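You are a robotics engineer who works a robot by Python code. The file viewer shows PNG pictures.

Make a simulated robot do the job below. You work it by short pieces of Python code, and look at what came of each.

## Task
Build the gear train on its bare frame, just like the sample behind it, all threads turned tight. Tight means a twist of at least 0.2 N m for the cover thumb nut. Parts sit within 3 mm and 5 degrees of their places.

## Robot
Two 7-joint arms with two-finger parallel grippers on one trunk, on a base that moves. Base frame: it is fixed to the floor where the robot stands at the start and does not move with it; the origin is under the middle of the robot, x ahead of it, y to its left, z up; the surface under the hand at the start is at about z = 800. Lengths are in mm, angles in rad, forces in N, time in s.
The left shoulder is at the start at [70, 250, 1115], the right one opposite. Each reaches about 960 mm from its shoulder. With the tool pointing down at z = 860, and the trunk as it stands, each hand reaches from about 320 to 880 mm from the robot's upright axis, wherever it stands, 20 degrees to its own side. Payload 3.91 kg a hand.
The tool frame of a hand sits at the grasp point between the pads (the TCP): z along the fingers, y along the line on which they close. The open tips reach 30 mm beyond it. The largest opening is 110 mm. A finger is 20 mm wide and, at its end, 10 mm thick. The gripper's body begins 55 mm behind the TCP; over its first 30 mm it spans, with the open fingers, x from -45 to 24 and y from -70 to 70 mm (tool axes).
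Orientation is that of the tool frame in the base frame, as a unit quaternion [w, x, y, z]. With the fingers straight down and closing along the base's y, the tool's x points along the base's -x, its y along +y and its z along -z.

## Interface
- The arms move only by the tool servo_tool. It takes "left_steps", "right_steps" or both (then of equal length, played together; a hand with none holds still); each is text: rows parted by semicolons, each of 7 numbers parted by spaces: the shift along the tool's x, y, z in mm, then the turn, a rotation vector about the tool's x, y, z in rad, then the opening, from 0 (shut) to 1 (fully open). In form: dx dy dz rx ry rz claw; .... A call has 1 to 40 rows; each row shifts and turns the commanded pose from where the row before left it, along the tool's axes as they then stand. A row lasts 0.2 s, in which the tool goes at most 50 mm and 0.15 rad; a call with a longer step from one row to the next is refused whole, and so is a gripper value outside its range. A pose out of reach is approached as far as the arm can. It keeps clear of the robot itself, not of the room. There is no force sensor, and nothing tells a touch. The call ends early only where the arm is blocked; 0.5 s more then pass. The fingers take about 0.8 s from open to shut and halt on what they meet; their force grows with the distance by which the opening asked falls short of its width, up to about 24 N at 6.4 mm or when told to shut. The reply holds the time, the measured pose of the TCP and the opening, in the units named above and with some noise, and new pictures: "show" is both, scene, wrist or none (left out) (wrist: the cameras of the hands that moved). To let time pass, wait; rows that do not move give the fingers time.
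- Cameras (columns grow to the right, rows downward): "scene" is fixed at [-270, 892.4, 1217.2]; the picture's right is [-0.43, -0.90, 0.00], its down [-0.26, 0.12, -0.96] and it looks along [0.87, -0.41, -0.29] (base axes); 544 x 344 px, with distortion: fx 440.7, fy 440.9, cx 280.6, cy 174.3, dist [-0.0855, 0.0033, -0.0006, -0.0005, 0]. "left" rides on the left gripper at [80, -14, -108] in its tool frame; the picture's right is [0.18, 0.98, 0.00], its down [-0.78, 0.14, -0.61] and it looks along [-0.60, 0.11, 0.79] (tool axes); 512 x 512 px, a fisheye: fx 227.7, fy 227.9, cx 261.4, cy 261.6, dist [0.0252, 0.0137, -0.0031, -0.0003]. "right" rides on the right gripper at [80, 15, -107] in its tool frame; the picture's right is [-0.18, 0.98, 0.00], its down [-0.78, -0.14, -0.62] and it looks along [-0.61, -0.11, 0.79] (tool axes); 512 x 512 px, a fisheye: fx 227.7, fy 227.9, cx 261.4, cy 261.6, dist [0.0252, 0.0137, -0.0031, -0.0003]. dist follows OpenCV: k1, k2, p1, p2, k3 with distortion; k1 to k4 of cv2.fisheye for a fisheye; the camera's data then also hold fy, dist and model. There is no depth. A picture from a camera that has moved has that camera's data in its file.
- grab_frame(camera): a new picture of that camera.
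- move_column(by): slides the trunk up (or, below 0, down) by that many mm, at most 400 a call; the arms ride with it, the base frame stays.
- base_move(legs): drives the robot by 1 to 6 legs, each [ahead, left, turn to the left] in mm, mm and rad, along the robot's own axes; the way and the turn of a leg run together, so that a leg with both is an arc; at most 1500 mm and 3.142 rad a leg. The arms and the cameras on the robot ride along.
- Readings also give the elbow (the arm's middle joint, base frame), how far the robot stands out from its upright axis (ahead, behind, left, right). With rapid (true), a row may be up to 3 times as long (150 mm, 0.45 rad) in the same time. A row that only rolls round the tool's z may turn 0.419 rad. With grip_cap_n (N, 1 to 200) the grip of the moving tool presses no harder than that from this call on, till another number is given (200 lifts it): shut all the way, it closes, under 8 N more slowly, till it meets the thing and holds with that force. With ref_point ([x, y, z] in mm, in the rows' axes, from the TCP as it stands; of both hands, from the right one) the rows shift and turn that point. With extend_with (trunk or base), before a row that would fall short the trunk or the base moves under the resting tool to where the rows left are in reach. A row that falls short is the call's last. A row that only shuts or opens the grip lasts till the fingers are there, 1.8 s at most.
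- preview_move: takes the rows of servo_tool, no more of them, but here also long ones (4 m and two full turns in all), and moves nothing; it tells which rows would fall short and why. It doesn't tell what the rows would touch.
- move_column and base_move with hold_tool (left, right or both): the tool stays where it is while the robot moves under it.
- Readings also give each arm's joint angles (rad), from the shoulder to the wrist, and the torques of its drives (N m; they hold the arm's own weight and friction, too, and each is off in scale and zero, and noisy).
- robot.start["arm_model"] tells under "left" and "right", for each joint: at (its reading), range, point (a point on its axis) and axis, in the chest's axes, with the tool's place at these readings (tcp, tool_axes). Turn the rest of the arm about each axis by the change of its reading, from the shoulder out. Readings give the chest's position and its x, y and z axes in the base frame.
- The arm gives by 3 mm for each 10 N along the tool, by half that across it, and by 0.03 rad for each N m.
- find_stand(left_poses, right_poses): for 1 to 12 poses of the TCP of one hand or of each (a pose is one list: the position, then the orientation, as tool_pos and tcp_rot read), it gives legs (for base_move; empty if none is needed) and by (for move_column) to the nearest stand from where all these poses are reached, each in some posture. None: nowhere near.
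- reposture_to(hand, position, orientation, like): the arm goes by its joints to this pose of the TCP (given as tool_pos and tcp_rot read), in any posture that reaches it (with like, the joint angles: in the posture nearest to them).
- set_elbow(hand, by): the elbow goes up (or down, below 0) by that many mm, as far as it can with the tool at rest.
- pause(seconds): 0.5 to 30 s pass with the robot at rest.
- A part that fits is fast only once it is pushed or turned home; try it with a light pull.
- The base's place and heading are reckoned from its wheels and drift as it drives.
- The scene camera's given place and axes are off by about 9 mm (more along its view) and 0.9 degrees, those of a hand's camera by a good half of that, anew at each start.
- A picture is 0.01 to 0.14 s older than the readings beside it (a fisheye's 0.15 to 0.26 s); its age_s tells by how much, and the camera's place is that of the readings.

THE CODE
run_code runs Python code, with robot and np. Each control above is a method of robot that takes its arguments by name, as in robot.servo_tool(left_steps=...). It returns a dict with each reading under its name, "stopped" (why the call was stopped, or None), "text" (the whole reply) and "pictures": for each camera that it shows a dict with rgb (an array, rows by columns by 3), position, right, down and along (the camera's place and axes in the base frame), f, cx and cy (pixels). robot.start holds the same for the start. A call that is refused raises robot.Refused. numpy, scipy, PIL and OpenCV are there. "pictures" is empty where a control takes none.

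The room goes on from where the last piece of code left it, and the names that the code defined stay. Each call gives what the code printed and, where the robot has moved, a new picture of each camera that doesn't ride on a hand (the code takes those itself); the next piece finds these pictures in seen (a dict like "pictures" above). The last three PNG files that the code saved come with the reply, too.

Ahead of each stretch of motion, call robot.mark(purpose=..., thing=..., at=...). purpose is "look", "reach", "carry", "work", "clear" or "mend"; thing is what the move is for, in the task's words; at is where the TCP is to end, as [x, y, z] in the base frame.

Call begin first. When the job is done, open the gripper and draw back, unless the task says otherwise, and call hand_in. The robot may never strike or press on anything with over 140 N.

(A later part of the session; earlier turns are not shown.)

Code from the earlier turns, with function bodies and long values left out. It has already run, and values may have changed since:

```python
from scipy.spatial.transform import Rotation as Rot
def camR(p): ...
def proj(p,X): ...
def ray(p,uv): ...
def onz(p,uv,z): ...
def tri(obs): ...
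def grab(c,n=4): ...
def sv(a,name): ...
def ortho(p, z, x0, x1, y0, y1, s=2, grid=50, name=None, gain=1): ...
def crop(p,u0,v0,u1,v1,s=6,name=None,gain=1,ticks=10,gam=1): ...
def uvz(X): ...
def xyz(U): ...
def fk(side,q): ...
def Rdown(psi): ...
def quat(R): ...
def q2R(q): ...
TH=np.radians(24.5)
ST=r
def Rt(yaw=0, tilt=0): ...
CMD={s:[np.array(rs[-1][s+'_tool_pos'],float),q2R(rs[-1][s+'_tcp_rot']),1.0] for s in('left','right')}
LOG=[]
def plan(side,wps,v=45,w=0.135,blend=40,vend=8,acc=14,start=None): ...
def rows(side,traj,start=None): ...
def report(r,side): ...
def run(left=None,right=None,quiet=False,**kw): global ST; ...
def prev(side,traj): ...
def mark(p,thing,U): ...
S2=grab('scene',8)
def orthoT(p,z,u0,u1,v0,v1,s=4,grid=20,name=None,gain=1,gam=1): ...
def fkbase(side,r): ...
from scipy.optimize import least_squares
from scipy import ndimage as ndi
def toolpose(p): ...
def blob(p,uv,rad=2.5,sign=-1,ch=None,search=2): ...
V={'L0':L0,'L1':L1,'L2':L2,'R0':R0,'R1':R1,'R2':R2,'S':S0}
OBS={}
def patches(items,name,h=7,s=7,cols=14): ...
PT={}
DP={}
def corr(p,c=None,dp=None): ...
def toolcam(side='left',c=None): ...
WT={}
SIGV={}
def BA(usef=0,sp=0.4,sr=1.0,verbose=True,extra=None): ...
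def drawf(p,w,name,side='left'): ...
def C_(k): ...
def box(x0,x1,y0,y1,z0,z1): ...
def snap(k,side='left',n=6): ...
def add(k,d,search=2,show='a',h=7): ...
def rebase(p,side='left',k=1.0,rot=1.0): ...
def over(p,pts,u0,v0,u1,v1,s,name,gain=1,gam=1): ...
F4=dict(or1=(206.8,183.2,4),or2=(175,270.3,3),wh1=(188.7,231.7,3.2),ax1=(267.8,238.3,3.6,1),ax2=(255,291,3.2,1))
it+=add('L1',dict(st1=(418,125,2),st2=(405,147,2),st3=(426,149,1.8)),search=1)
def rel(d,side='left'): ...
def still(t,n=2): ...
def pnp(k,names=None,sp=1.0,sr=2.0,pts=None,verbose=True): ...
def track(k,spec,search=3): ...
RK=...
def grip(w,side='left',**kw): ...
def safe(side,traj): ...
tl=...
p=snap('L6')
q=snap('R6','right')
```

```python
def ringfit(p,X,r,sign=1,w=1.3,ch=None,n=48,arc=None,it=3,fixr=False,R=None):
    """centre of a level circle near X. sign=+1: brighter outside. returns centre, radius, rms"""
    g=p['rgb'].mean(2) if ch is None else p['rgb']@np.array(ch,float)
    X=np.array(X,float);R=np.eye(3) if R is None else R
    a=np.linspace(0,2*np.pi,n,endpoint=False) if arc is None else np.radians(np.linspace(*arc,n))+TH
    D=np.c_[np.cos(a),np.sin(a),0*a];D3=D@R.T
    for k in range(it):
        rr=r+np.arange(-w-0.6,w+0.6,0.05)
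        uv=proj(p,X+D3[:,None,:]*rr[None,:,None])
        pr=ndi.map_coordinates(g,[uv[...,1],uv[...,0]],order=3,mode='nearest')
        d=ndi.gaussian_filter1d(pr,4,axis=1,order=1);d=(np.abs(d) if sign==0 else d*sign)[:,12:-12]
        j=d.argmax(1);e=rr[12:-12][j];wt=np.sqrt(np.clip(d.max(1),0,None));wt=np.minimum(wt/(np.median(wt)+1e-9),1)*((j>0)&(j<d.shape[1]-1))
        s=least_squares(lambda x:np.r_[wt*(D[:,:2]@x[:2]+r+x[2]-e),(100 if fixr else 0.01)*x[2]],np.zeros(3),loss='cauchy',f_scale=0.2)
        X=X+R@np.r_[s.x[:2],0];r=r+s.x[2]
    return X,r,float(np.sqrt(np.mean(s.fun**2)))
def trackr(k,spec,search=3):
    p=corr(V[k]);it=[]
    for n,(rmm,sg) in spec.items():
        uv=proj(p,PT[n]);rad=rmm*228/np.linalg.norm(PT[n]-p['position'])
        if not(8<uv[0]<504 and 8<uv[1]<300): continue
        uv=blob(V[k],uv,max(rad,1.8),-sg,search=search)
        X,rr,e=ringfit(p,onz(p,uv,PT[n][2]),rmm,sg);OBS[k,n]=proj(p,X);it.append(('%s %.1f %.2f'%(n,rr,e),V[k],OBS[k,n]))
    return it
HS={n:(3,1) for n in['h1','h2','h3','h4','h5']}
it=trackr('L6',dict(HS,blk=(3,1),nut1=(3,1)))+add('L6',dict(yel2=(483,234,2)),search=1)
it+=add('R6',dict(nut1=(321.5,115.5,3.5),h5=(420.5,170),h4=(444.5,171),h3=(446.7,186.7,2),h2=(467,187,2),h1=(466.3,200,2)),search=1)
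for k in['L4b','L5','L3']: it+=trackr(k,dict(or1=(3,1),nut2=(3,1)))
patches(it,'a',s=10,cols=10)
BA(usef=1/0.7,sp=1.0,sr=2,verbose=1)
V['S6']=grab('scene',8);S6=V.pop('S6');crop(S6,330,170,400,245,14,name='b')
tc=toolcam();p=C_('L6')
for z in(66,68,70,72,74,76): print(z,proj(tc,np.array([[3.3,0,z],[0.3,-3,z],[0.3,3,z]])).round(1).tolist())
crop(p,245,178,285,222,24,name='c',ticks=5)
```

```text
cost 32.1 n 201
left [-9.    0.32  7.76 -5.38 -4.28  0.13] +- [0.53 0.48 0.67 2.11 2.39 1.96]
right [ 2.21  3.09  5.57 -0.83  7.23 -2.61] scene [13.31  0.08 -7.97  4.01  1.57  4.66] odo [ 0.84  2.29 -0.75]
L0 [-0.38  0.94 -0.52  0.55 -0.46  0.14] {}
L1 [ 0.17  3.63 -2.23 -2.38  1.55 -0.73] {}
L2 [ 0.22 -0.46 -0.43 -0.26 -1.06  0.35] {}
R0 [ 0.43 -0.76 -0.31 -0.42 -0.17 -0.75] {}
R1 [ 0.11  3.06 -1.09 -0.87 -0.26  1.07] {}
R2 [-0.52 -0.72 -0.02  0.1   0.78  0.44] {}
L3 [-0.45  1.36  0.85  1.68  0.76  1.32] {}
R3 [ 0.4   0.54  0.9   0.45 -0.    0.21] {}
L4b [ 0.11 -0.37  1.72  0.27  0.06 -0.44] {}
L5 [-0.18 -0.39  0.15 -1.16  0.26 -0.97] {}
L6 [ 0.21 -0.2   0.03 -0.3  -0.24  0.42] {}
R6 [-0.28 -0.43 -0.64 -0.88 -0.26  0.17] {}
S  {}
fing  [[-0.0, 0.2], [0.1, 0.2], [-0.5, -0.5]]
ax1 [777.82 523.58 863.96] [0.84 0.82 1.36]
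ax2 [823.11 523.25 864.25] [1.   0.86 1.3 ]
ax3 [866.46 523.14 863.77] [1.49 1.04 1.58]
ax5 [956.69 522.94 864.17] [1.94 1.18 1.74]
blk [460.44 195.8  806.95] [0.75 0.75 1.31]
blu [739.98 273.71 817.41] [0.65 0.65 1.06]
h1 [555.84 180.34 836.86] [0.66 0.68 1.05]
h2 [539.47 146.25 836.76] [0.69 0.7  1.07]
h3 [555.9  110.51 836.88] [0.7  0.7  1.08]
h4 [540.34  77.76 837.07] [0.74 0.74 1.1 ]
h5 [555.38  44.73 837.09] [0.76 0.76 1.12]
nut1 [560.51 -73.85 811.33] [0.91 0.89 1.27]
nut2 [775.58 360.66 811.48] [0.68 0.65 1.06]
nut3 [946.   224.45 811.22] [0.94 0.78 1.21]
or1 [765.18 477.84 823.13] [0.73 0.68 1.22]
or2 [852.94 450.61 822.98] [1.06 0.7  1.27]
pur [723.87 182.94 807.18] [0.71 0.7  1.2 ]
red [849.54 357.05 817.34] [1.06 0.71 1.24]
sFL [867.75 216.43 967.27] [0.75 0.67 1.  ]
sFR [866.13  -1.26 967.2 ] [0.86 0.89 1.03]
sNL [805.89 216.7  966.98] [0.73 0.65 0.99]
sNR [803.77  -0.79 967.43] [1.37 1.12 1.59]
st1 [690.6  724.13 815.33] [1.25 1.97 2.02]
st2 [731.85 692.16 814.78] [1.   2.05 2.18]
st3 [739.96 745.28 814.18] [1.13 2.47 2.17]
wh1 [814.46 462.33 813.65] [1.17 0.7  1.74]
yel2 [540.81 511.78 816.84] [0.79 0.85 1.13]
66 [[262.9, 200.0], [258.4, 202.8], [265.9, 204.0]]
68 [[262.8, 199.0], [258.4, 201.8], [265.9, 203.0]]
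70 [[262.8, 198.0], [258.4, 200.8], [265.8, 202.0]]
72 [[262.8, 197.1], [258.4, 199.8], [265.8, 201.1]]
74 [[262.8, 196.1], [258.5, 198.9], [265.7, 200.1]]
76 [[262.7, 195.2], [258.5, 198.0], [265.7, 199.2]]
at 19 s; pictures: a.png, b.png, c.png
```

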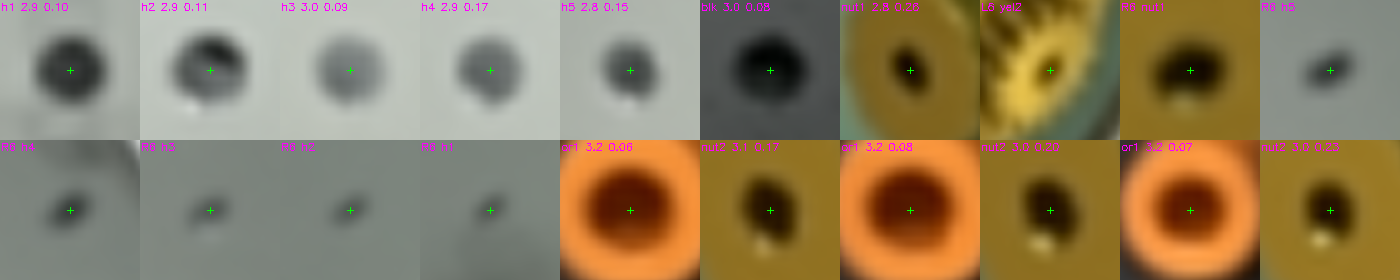

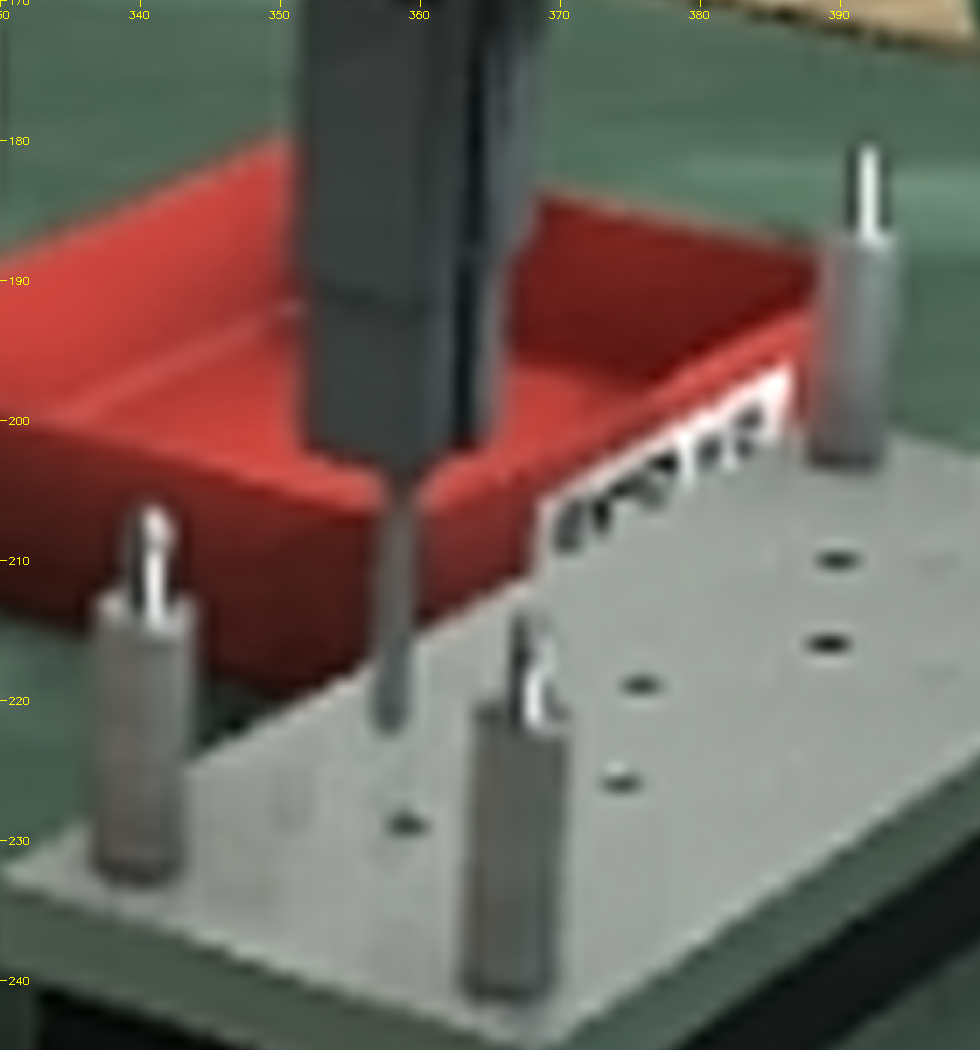

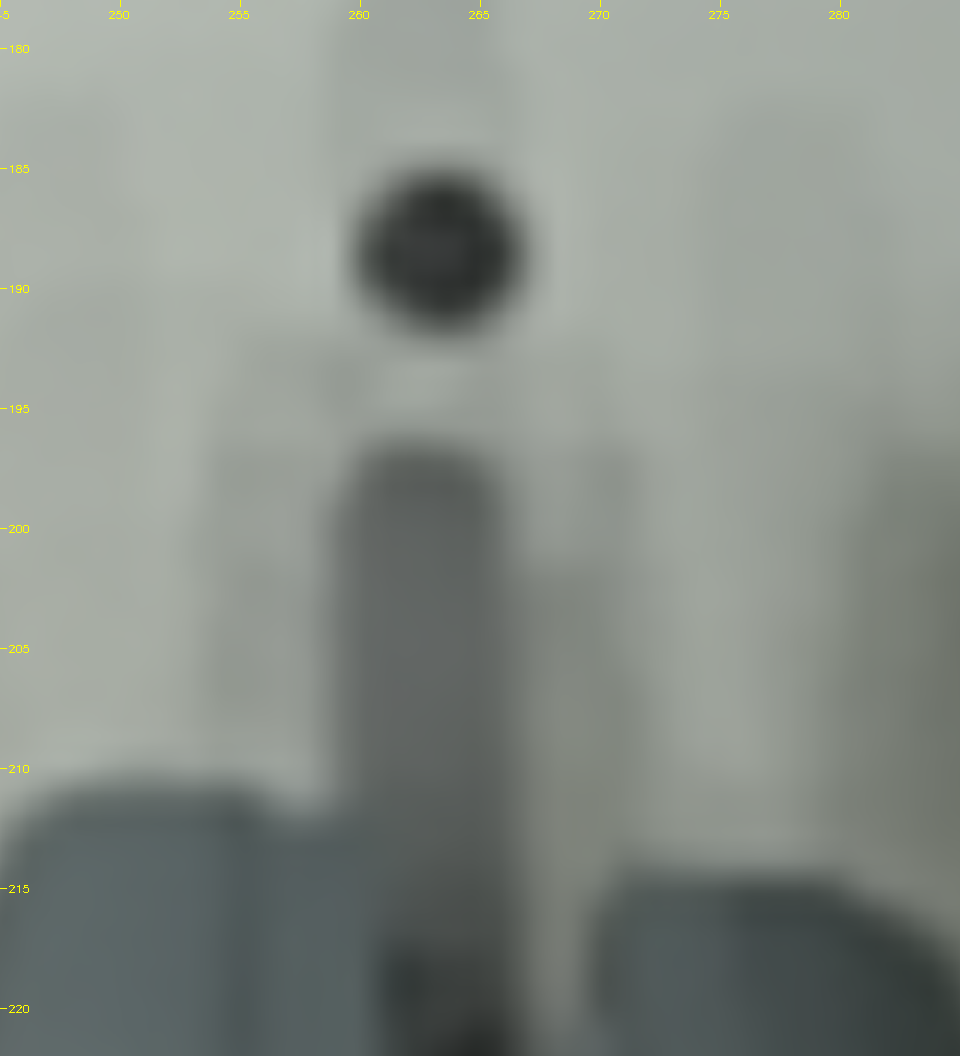

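```python
cS6=corr(S6);p=C_('L6')
def edge1(g,a,b,sign):
    t=np.linspace(0,1,200);P=np.outer(1-t,a)+np.outer(t,b)
    pr=ndi.map_coordinates(g,[P[:,1],P[:,0]],order=3);L=np.linalg.norm(np.subtract(b,a))
    d=sign*ndi.gaussian_filter1d(pr,0.4*200/L,order=1,mode='nearest');return P[d.argmax()]
g=S6['rgb'].mean(2)
for v in(218,219,220,221): print(edge1(g,(354,v),(358,v),-1),edge1(g,(358,v),(362,v),1))
print(edge1(g,(357.8,220),(357.8,226),1), 'hole',blob(S6,(359,229),1.6,search=1),proj(cS6,PT['h1']))
g=p['rgb'].mean(2)
for v in(198,200,202,205,208): print(edge1(g,(256,v),(262,v),-1),edge1(g,(263,v),(269,v),1))
print(edge1(g,(262.5,194),(262.5,200),-1))
X,e=tri([(p,(262.5,200.1)),(cS6,(357.8,221.1))]);print(uvz(X),e,'tool',p['R'].T@(X-p['T']),'TCP',uvz(p['T']))
```

```text
[356.95 218.  ] [359.31 218.  ]
[356.45 219.  ] [359.31 219.  ]
[356.45 220.  ] [359.29 220.  ]
[356.55 221.  ] [359.17 221.  ]
[357.8  222.47] hole [358.94 228.91] [359.19 228.92]
[259.62 198.  ] [265.62 198.  ]
[258.71 200.  ] [266.11 200.  ]
[258.77 202.  ] [266.05 202.  ]
[258.74 205.  ] [266.56 205.  ]
[258.74 208.  ] [266.56 208.  ]
[262.5  196.41]
[560.14 180.28 853.13] [array([-0.07,  0.11]), array([0.01, 0.01])] tool [-0.28  0.38 74.01] TCP [559.68 179.9  927.13]
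at 19 s; pictures: none, as the robot has not moved
```

```python
TIP=np.array([-0.28,0.38,74.0])
mark('carry','first axle to its hole in the frame',(555.6,180,916))
r=run(left=still(plan('left',[(rel([-4.3,0.06,-11]),None,None)],v=10,vend=4)))
def reg(k,spec=None,show='a'):
    snap(k);it=trackr(k,spec or dict(HS,blk=(3,1),nut1=(3,1)))
    if show: patches(it,show,s=10,cols=10)
    return pnp(k)
p=reg('L7',{n:(3,1) for n in['h2','h3','h4','h5','blk','nut1']})
print('tip',uvz(p['T']+p['R']@TIP),'hole',uvz(PT['h1']))
def circ(X,r,n=24): a=np.linspace(0,2*np.pi,n,endpoint=False);return np.asarray(X)+r*np.c_[np.cos(a),np.sin(a),0*a]
over(p,[circ(PT['h1'],3)],245,178,285,222,24,'b');S7=grab('scene',8);over(corr(S7),[np.linspace(PT['h1'],PT['h1']+[0,0,40],12)],340,195,385,240,20,'c');
```

```text
left t 19.8 uvz [554.49 181.5  917.9 ] err [ 2.79  1.44 -1.1 ] rot err(mrad) [-2.38 -1.53  5.61] grip 4.9 stopped None
   q [1.574, 0.911, -1.595, 2.318, 1.552, -1.553, 1.84] tau [17.89, 0.32, 8.43, -0.34, 0.0, -0.14, 0.04] elbow [ 626.47  545.86 1116.1 ]
L7 TCP from camera [553.38 180.   917.05] minus cmd [ 1.68 -0.06 -1.95] rot [ 2.65 -3.81  5.49]
L7 pnp TCP [554.42 180.05 916.83] minus cmd [ 2.72 -0.01 -2.17] tilt [ 1.94 -4.63  6.61] res {'h2': [0.1, 0.0], 'h3': [-0.0, 0.0], 'h4': [0.1, -0.0], 'h5': [-0.1, -0.1], 'blk': [-0.1, 0.0], 'nut1': [0.0, 0.1]}
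tip [555.04 180.57 842.84] hole [555.84 180.34 836.86]
at 20 s; pictures: scene, a.png, b.png, c.png
```

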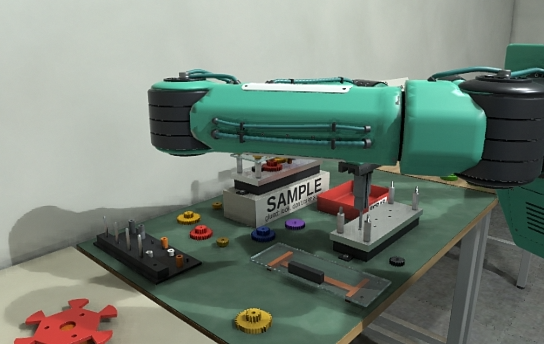

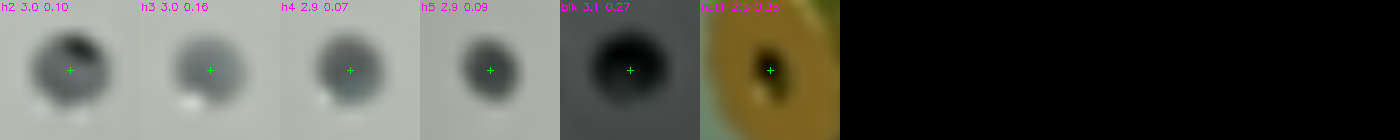

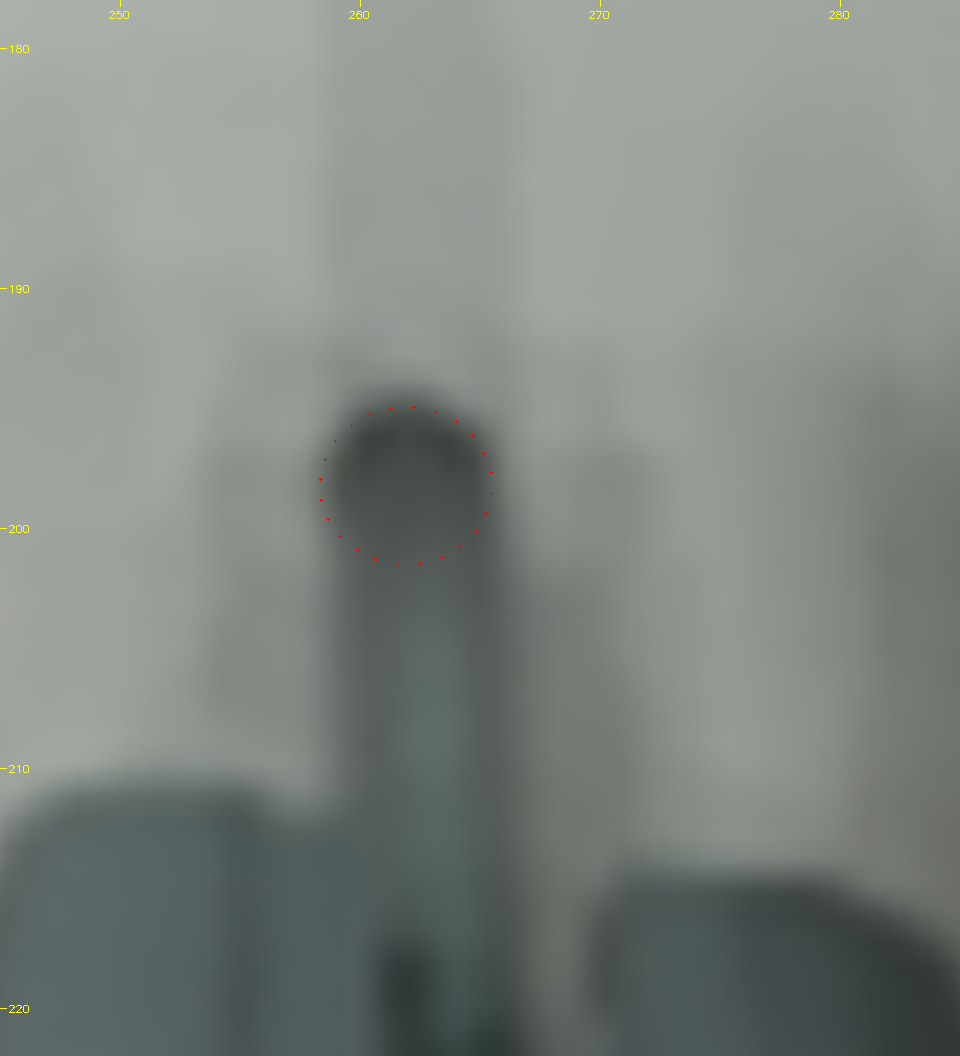

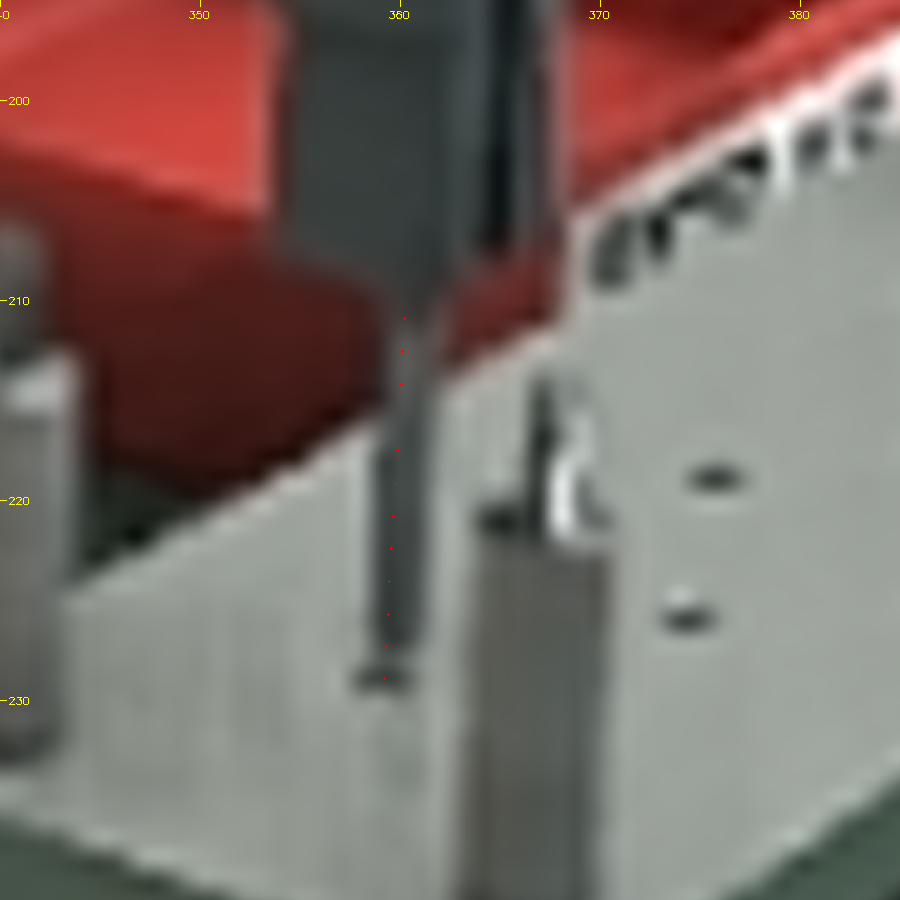

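```python
cL2=C_('L2');cR1=C_('R1');cS2=corr(S2);cR2=C_('R2')
SA={}
for n,o in dict(a1=[(cL2,(211.7,77.2)),(cR1,(439.5,224))],a2=[(cL2,(186,120)),(cR1,(421.5,225)),(cS2,(271.7,150.3))],a3=[(cL2,(202,165)),(cR1,(405,242)),(cS2,(276,146.8))],a4=[(cL2,(181.7,200)),(cR1,(387,246)),(cS2,(289.2,145.2))],a5=[(cL2,(197,234)),(cS2,(293,142.2))]).items():
    X,e=tri(o);SA[n]=X;print(n,uvz(X),np.round(e,1).tolist())
# heights seen from the scene camera, along known verticals
def zon(p,X,uv):
    zs=np.arange(780,1000,0.1);q=proj(p,np.c_[np.full_like(zs,X[0]),np.full_like(zs,X[1]),zs]);i=np.linalg.norm(q-uv,axis=1).argmin();return round(zs[i],1),np.round(q[i]-uv,1)
print('sample post foot',zon(cS2,PT['sFL'],(239.3,171.9)),zon(cS2,PT['sNL'],(258,177)),'a2 top',zon(cS2,SA['a2'],(271.7,149)),'a5',zon(cS2,SA['a5'],(293,141)))
p=C_('L6');ST_={}
for n,a,b,c in [('FL',(308,253.3),(340.7,207.8),(339.8,231.8)),('NL',(335.5,174),(367.5,215.5),(366.3,240.3)),('NR',(37,145.5),(416.5,186),None),('FR',(53,216),(391.7,181.5),(390.3,202.5))]:
    X,e=tri([(p,a),(cS6,b)]);ST_[n]=X;print(n,uvz(X),np.round(e,1).tolist(),zon(cS6,X,c) if c else '')
```

```text
a1 [844.4  178.13 953.49] [[-0.1, -0.5], [-0.2, 0.1]]
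a2 [828.11 143.93 952.91] [[-0.6, -0.4], [0.1, 0.7], [0.1, 0.3]]
a3 [844.4  108.36 952.49] [[0.1, -0.3], [0.5, 0.6], [0.4, 0.4]]
a4 [829.11  75.52 954.3 ] [[0.8, -0.1], [0.1, -0.2], [0.2, -0.2]]
a5 [843.72  42.28 954.06] [[0.5, -0.3], [0.2, -0.1]]
sample post foot (np.float64(908.1), array([ 0.1, -0. ])) (np.float64(907.8), array([ 0.2, -0. ])) a2 top (np.float64(956.9), array([0.1, 0. ])) a5 (np.float64(957.0), array([ 0.2, -0. ]))
FL [579.47 218.43 889.63] [[-0.1, -0.9], [-0.3, -0.2]] (np.float64(836.9), array([-0.4, -0. ]))
NL [517.73 218.63 888.79] [[-0.1, 0.0], [-0.0, -0.0]] (np.float64(836.7), array([-0.4, -0. ]))
NR [514.94   3.82 893.32] [[-0.8, -0.5], [-0.3, 0.2]] 
FR [577.32   1.48 890.77] [[-0.2, 0.2], [-0.0, 0.1]] (np.float64(838.2), array([-0.2, -0. ]))
at 20 s; pictures: none, as the robot has not moved
```

```python
mark('work','first axle into its hole',(555.4,180,898))
r=run(left=still(plan('left',[(rel([0.7,-0.2,-2]),None,None),(rel([0.7,-0.2,-11]),None,None)],v=3,vend=3,blend=1)))
FR={n:(3,1) for n in['h2','h3','h4','h5','blk','nut1']}
p=reg('L8',FR,show=None)
print('tip',uvz(p['T']+p['R']@TIP))
def side_view(X,name,h=60,half=22):
    S=corr(grab('scene',6));c=proj(S,X)
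    return over(S,[np.linspace(X,X+[0,0,h],13)],int(c[0])-half,int(c[1])-2*half+8,int(c[0])+half,int(c[1])+8,16,name)
over(p,[circ(PT['h1'],3)],240,180,290,250,14,'b');side_view(PT['h1'],'c');
```

```text
left t 21.1 uvz [556.54 181.88 905.4 ] err [ 4.14  2.02 -2.6 ] rot err(mrad) [ 0.68 -6.29  5.61] grip 4.9 stopped None
   q [1.553, 0.915, -1.609, 2.321, 1.515, -1.539, 1.84] tau [16.51, 0.27, 7.48, 1.47, 0.47, -0.36, 0.07] elbow [ 626.61  546.89 1111.4 ]
L8 TCP from camera [554.24 180.06 905.41] minus cmd [ 1.84  0.2  -2.59] rot [-1.74 -6.6   5.61]
L8 pnp TCP [555.38 180.44 905.06] minus cmd [ 2.98  0.58 -2.94] tilt [-1.94 -6.95  5.27] res {'h2': [0.0, -0.1], 'h3': [0.1, -0.0], 'h4': [-0.0, 0.2], 'h5': [-0.1, -0.0], 'blk': [-0.1, 0.1], 'nut1': [-0.0, -0.1]}
tip [556.17 180.68 831.07]
at 21 s; pictures: scene, b.png, c.png
```

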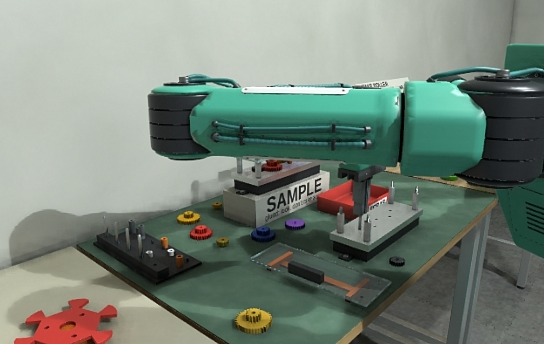

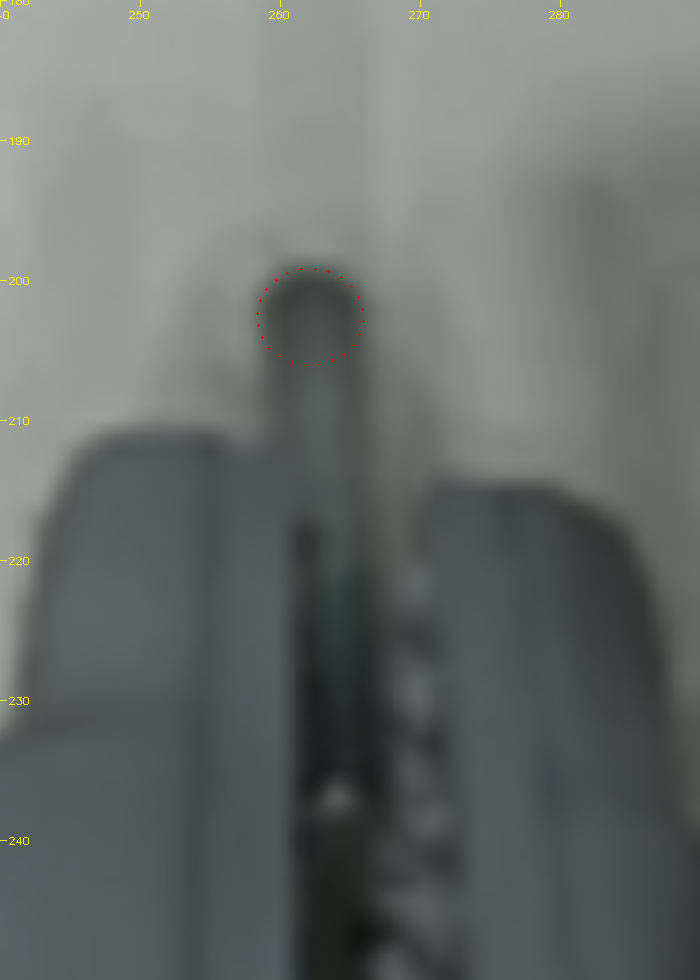

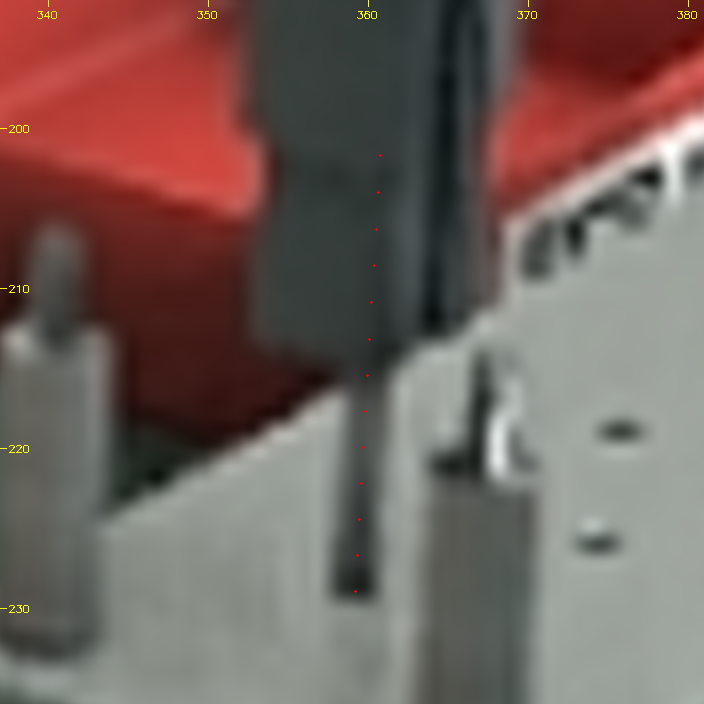

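```python
def jac(side,q):
    p0,R0_,_=fk(side,q);J=np.zeros((6,7))
    for i in range(7):
        d=np.array(q,float);d[i]+=1e-5;p,R,_=fk(side,d);J[:3,i]=(p-p0)/1e-5/1000;J[3:,i]=Rot.from_matrix(R@R0_.T).as_rotvec()/1e-5
    return J
def force(r,r0,side='left'):
    J=jac(side,r[side+'_joint angles']);d=np.array(r[side+'_joint torques'])-r0[side+'_joint torques']
    w=1/np.array([1,1,0.6,0.6,0.2,0.2,0.1]);F=np.linalg.lstsq(J[:3].T*w[:,None],d*w,rcond=None)[0];return uvz(F)
r0=LOG[-2][0];print('force so far',force(r,r0))
r=run(left=still(plan('left',[(rel([-0.2,-0.2,-10.5]),None,None)],v=4,vend=3)))
print('force',force(r,r0))
p=reg('L9',FR,show=None);print('tip',uvz(p['T']+p['R']@TIP))
over(p,[circ(PT['h1'],3)],240,180,290,250,14,'b');
```

```text
force so far [-2.85  1.87 -1.27]
left t 22.2 uvz [554.57 180.7  899.9 ] err [2.37 1.04 2.4 ] rot err(mrad) [-1.27 -5.87  8.  ] grip 4.9 stopped None
   q [1.541, 0.909, -1.616, 2.314, 1.501, -1.536, 1.84] tau [13.08, -0.59, 4.06, 0.46, 0.24, 0.13, -0.01] elbow [ 628.84  542.14 1105.7 ]
force [ -1.92  -0.98 -13.8 ]
L9 TCP from camera [555.07 179.76 899.73] minus cmd [2.87 0.1  2.23] rot [ 2.35 -6.17  5.6 ]
L9 pnp TCP [554.55 179.7  899.3 ] minus cmd [2.35 0.04 1.8 ] tilt [ 1.75 -6.76  6.56] res {'h2': [-0.1, -0.1], 'h3': [0.1, -0.0], 'h4': [0.1, 0.0], 'h5': [-0.1, -0.3], 'blk': [0.0, 0.1], 'nut1': [0.0, 0.4]}
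tip [555.33 180.21 825.3 ]
at 22 s; pictures: scene, b.png
```

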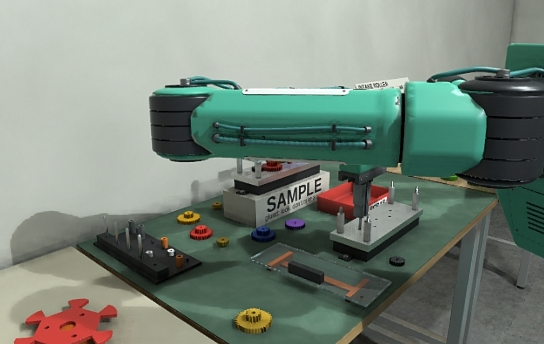

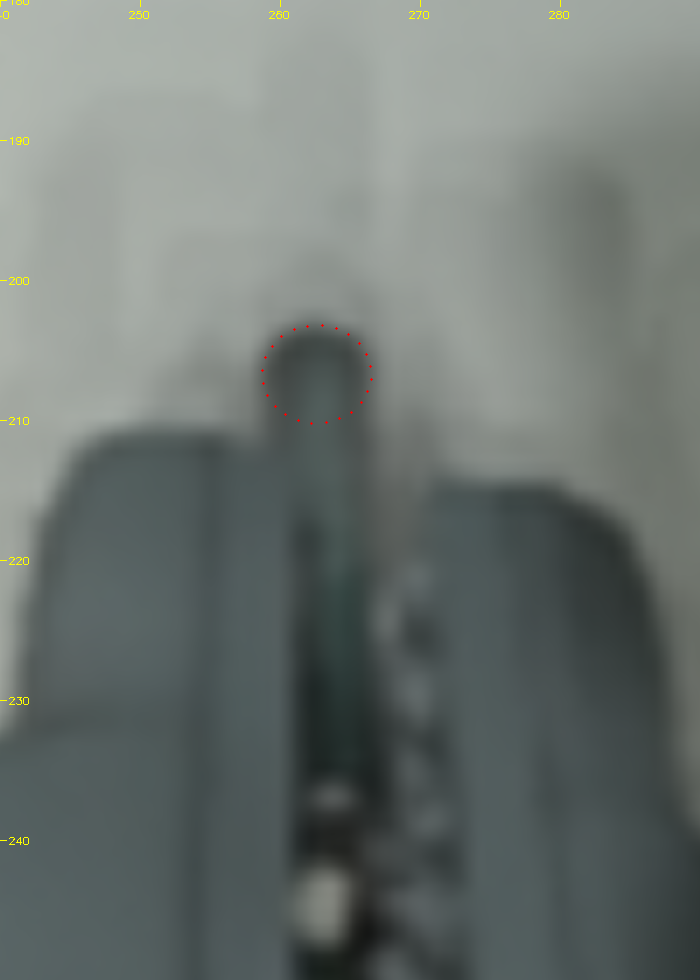

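```python
r=run(left=still(plan('left',[(rel([0,0,-3.5]),None,None)],v=3,vend=3)))
print('force',force(r,r0))
p=reg('L10',FR,show=None);A=over(p,[circ(PT['h1'],3)],240,180,290,250,10,None)
r=run(left=still(plan('left',[(rel([0,0,9.5]),None,None)],v=5,vend=3)))
print('force',force(r,r0))
p=reg('L11',FR,show=None);B=over(p,[circ(PT['h1'],3)],240,180,290,250,10,None)
sv(np.hstack([A,B]),'b')
```

```text
left t 23.1 uvz [555.13 181.21 896.8 ] err [2.93 1.55 2.8 ] rot err(mrad) [-1.27 -5.87  8.  ] grip 4.9 stopped None
   q [1.534, 0.908, -1.62, 2.314, 1.496, -1.532, 1.841] tau [12.82, -0.9, 3.84, 0.42, 0.0, 0.24, 0.1] elbow [ 626.9   542.69 1106.4 ]
force [ -1.32  -1.83 -15.17]
L10 TCP from camera [553.47 178.91 896.45] minus cmd [ 1.27 -0.75  2.45] rot [ 1.87 -5.25  6.28]
L10 pnp TCP [554.03 179.61 896.22] minus cmd [ 1.83 -0.05  2.22] tilt [ 2.16 -5.27  4.88] res {'h2': [0.1, -0.0], 'h3': [0.1, 0.0], 'h4': [-0.0, 0.2], 'h5': [-0.1, -0.1], 'blk': [-0.1, 0.0], 'nut1': [-0.0, -0.2]}
left t 24.0 uvz [555.48 181.49 901.  ] err [ 3.28  1.83 -2.5 ] rot err(mrad) [ 3.49 -2.8   8.  ] grip 4.9 stopped None
   q [1.541, 0.906, -1.611, 2.314, 1.508, -1.539, 1.841] tau [18.3, -0.7, 9.08, -0.12, -0.2, 0.18, 0.03] elbow [ 628.57  543.47 1105.2 ]
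force [ 0.05 -1.97  0.91]
L11 TCP from camera [553.78 179.58 900.62] minus cmd [ 1.58 -0.08 -2.88] rot [ 4.43 -1.92  5.44]
L11 pnp TCP [554.12 179.5  899.36] minus cmd [ 1.92 -0.16 -4.14] tilt [ 4.09 -2.45  5.8 ] res {'h2': [-0.1, -0.1], 'h3': [0.1, 0.0], 'h4': [0.0, 0.1], 'h5': [-0.0, -0.2], 'blk': [-0.1, 0.1], 'nut1': [-0.0, 0.1]}
at 24 s; pictures: scene, b.png
```

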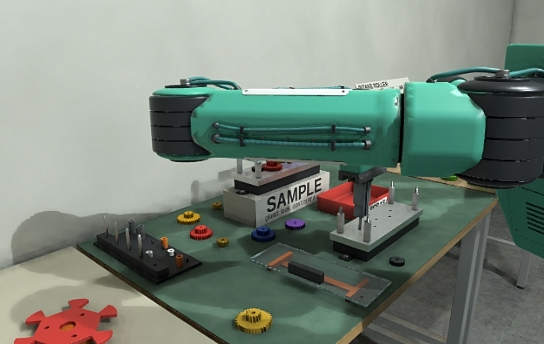

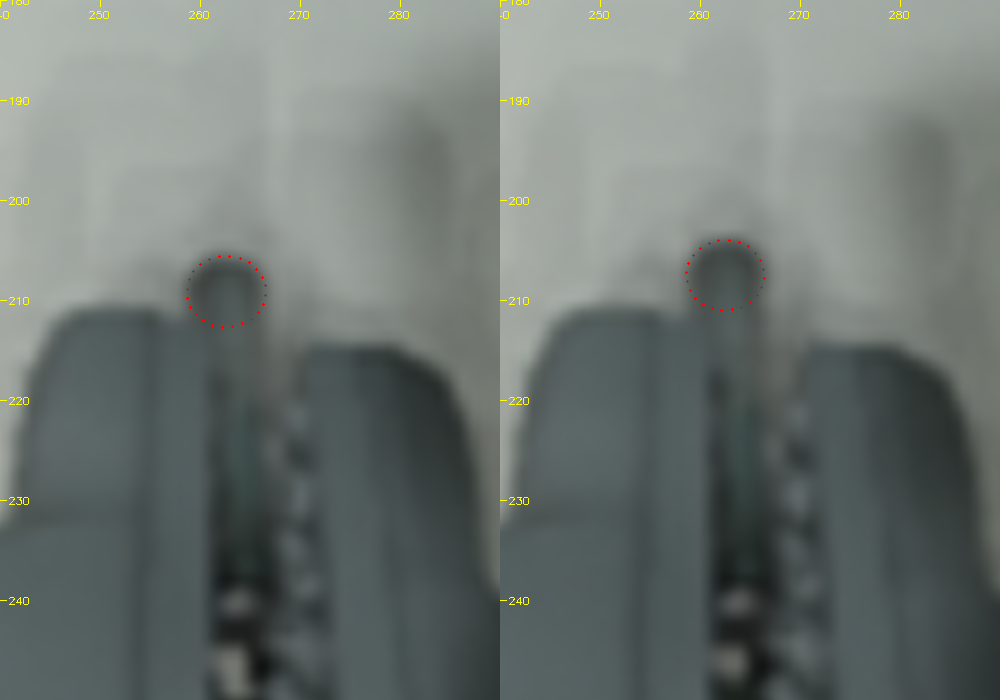

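```python
mark('work','first axle into its hole',rel([0,0,-5]))
r=run(left=plan('left',[(rel([0.5,0.3,-5.5]),None,None)],v=4,vend=3),quiet=True)
mark('clear','first axle',rel([0,0,28]))
r=grip(16,quiet=True)
r=run(left=still(plan('left',[(rel([0,0,28]),None,None)],v=25)))
p=reg('L12',FR,show=None)
S12=corr(grab('scene',10))
A=over(p,[np.linspace(PT['h1'],PT['h1']+[0,0,50],11)],240,180,290,250,14,None);B=over(S12,[np.linspace(PT['h1'],PT['h1']+[0,0,50],11)],340,195,375,244,20,None)
sv(np.hstack([A,B]),'b')
```

```text
left t 26.3 uvz [554.25 179.52 923.5 ] err [ 1.55 -0.44 -2.5 ] rot err(mrad) [ 6.97 -5.61  6.04] grip 15.8 stopped None
   q [1.604, 0.906, -1.597, 2.316, 1.578, -1.566, 1.843] tau [17.3, -0.42, 8.07, 0.05, -0.15, -0.12, 0.1] elbow [ 626.73  543.54 1122.6 ]
L12 TCP from camera [554.86 179.6  923.09] minus cmd [ 2.16 -0.36 -2.91] rot [ 7.12 -4.77  5.06]
L12 pnp TCP [555.25 179.62 922.99] minus cmd [ 2.55 -0.34 -3.01] tilt [ 6.24 -5.24  5.11] res {'h2': [0.1, -0.2], 'h3': [0.1, 0.1], 'h4': [-0.1, 0.0], 'h5': [0.0, 0.0], 'blk': [-0.1, 0.1], 'nut1': [-0.1, -0.1]}
at 26 s; pictures: scene, b.png
```

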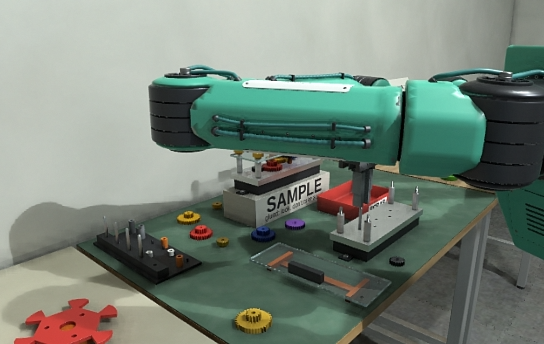

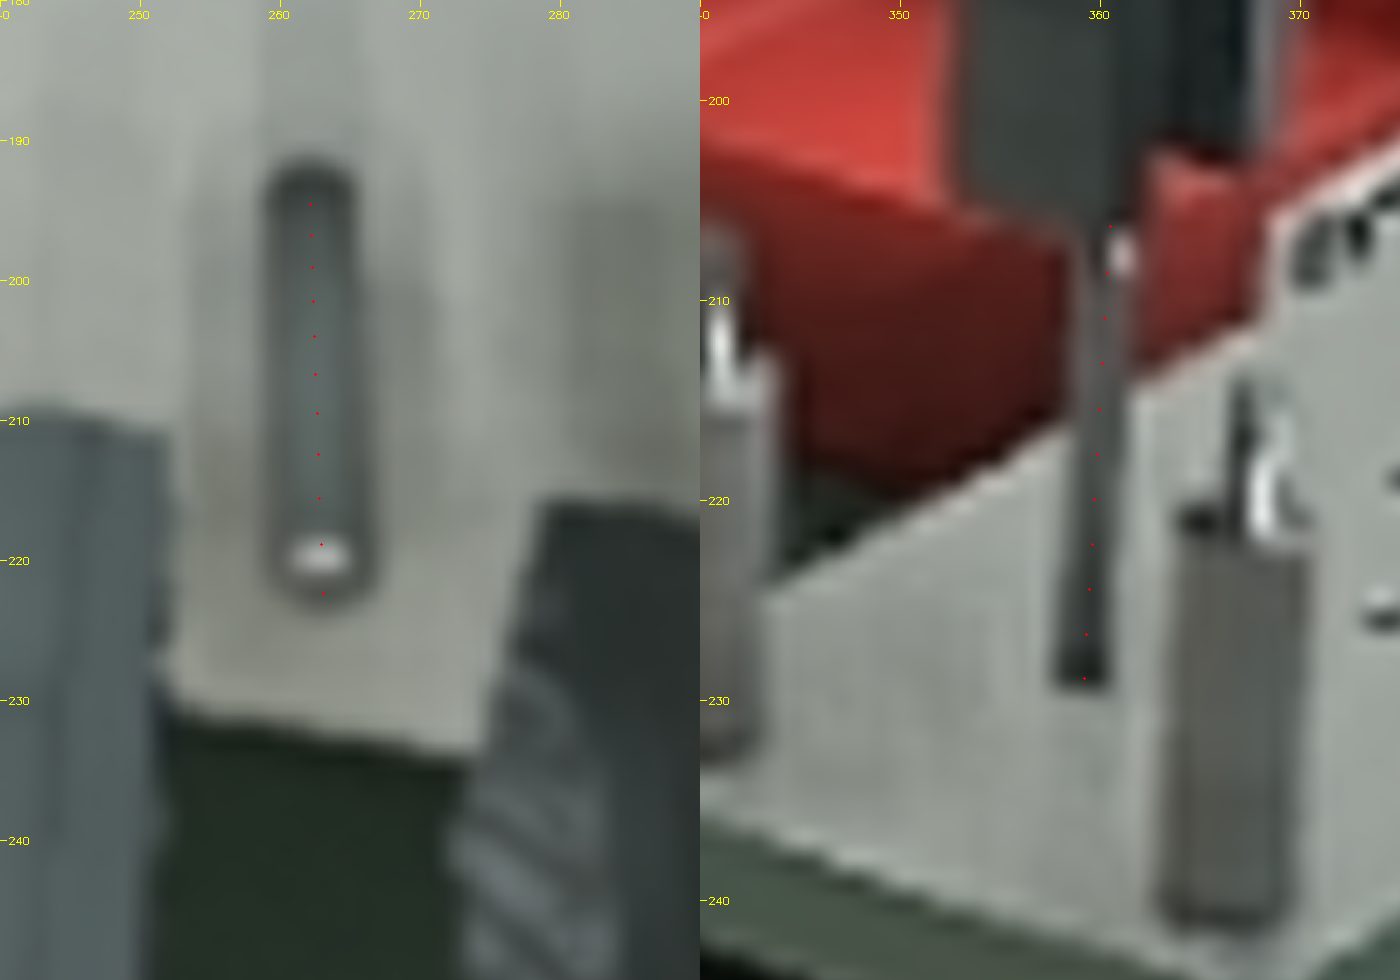

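```python
OFFS=[]
def learn(k):
    p=C_(k);c=V[k]['cmd'];OFFS.append((uvz(p['T']),p['R'],uvz(p['T']-c[0]),Rot.from_matrix(p['R']@c[1].T).as_rotvec()))
for k in('L4b','L5','L6','L7','L8','L12'): learn(k)
def aim(U,R=None):
    """commanded pose that should put the tool at U, R"""
    R=Rt() if R is None else R;U=np.array(U,float)
    d=np.array([np.linalg.norm(o[0]-U)+60*Rot.from_matrix(o[1].T@R).magnitude() for o in OFFS]);w=1/(d+15)**3;w/=w.sum()
    return U-w@np.array([o[2] for o in OFFS]),Rot.from_rotvec(-w@np.array([o[3] for o in OFFS])).as_matrix()@R
RKr={n:(3,1) for n in['or1','or2','nut2','red']};RKb=dict(wh1=(2.7,-1),st1=(3.5,-1),st2=(3.5,-1),st3=(3.5,-1))
def visible(p,X,w):
    """not hidden by the gripper (opening w)"""
    c=p['R'].T@(p['position']-p['T']);d=p['R'].T@(X-p['position'])
    uv=proj(p,X)
    if np.hypot(uv[0]-261.4,uv[1]-261.6)>258 or uv[0]<6 or uv[0]>505 or uv[1]<6: return False
    for t in np.linspace(0.2,1,120):
        q=c+t*d;m=3.5*t
        if -45<q[0]<24+m and abs(q[1])<66+m and -110<q[2]<-55+m: return False
        if abs(q[0])<10+m and w/2-m<abs(q[1])<w/2+(10 if q[2]>10 else 16)+m and -55<q[2]<30+m: return False
    return True
def regv(k,rings,blobs={},show='a',search=3):
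    p=snap(k);w=ST['left_grip_width']
    it=trackr(k,{n:s for n,s in rings.items() if visible(p,PT[n],w)},search)+track(k,{n:s for n,s in blobs.items() if visible(p,PT[n],w)},search)
    if show: patches(it,show,s=8,cols=12)
    p=pnp(k);return p
def axtop(p,X):
    """sphere centre of an upright axle's top, from its side edges and far edge"""
    g=p['rgb'].mean(2);uv=blob(p,proj(p,X),2.3*228/np.linalg.norm(X-p['position']),1,search=4);return uv
def to_rack_axle(U,k):
    h=aim((U[0],U[1],905));mark('reach','next axle in the rack',(U[0],U[1],905))
    c=rel([0,0,0])
    tl=plan('left',[((c[0],c[1],max(c[2]+1,948)),None,None),((U[0]-25,U[1]-15,945),h[1],22),(h[0]+[0,0,15],None,None),(h[0],None,None,20)],blend=25)
    run(left=safe('left',still(tl)));p=regv(k,RKr,RKb);learn(k);return p
p=to_rack_axle(uvz(PT['ax2']),'L13')
over(p,[PT[n] for n in PT],170,140,330,310,7,'b',1.3);
```

```text
left t 29.6 uvz [824.85 528.53 905.9 ] err [2.56 3.49 0.37] rot err(mrad) [ 3.54 -5.44  5.79] grip 21.7 stopped None
   q [1.553, 1.431, -1.595, 1.555, 1.564, -1.525, 0.546] tau [13.46, 0.8, 10.54, 0.18, -0.15, -0.11, 0.08] elbow [ 496.08  701.76 1114.  ]
L13 TCP from camera [825.44 526.91 905.49] minus cmd [ 3.15  1.87 -0.05] rot [ 2.71 -5.71  1.41]
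L13 pnp TCP [824.93 524.15 905.24] minus cmd [ 2.65 -0.88 -0.29] tilt [ 8.23 -5.03  0.41] res {'or1': [-0.4, -0.2], 'or2': [-0.0, -0.1], 'nut2': [0.3, 0.0], 'red': [0.3, 0.2], 'wh1': [-0.2, -0.2], 'st2': [0.2, 0.1], 'st3': [-0.0, 0.3]}
at 30 s; pictures: scene, a.png, b.png
```

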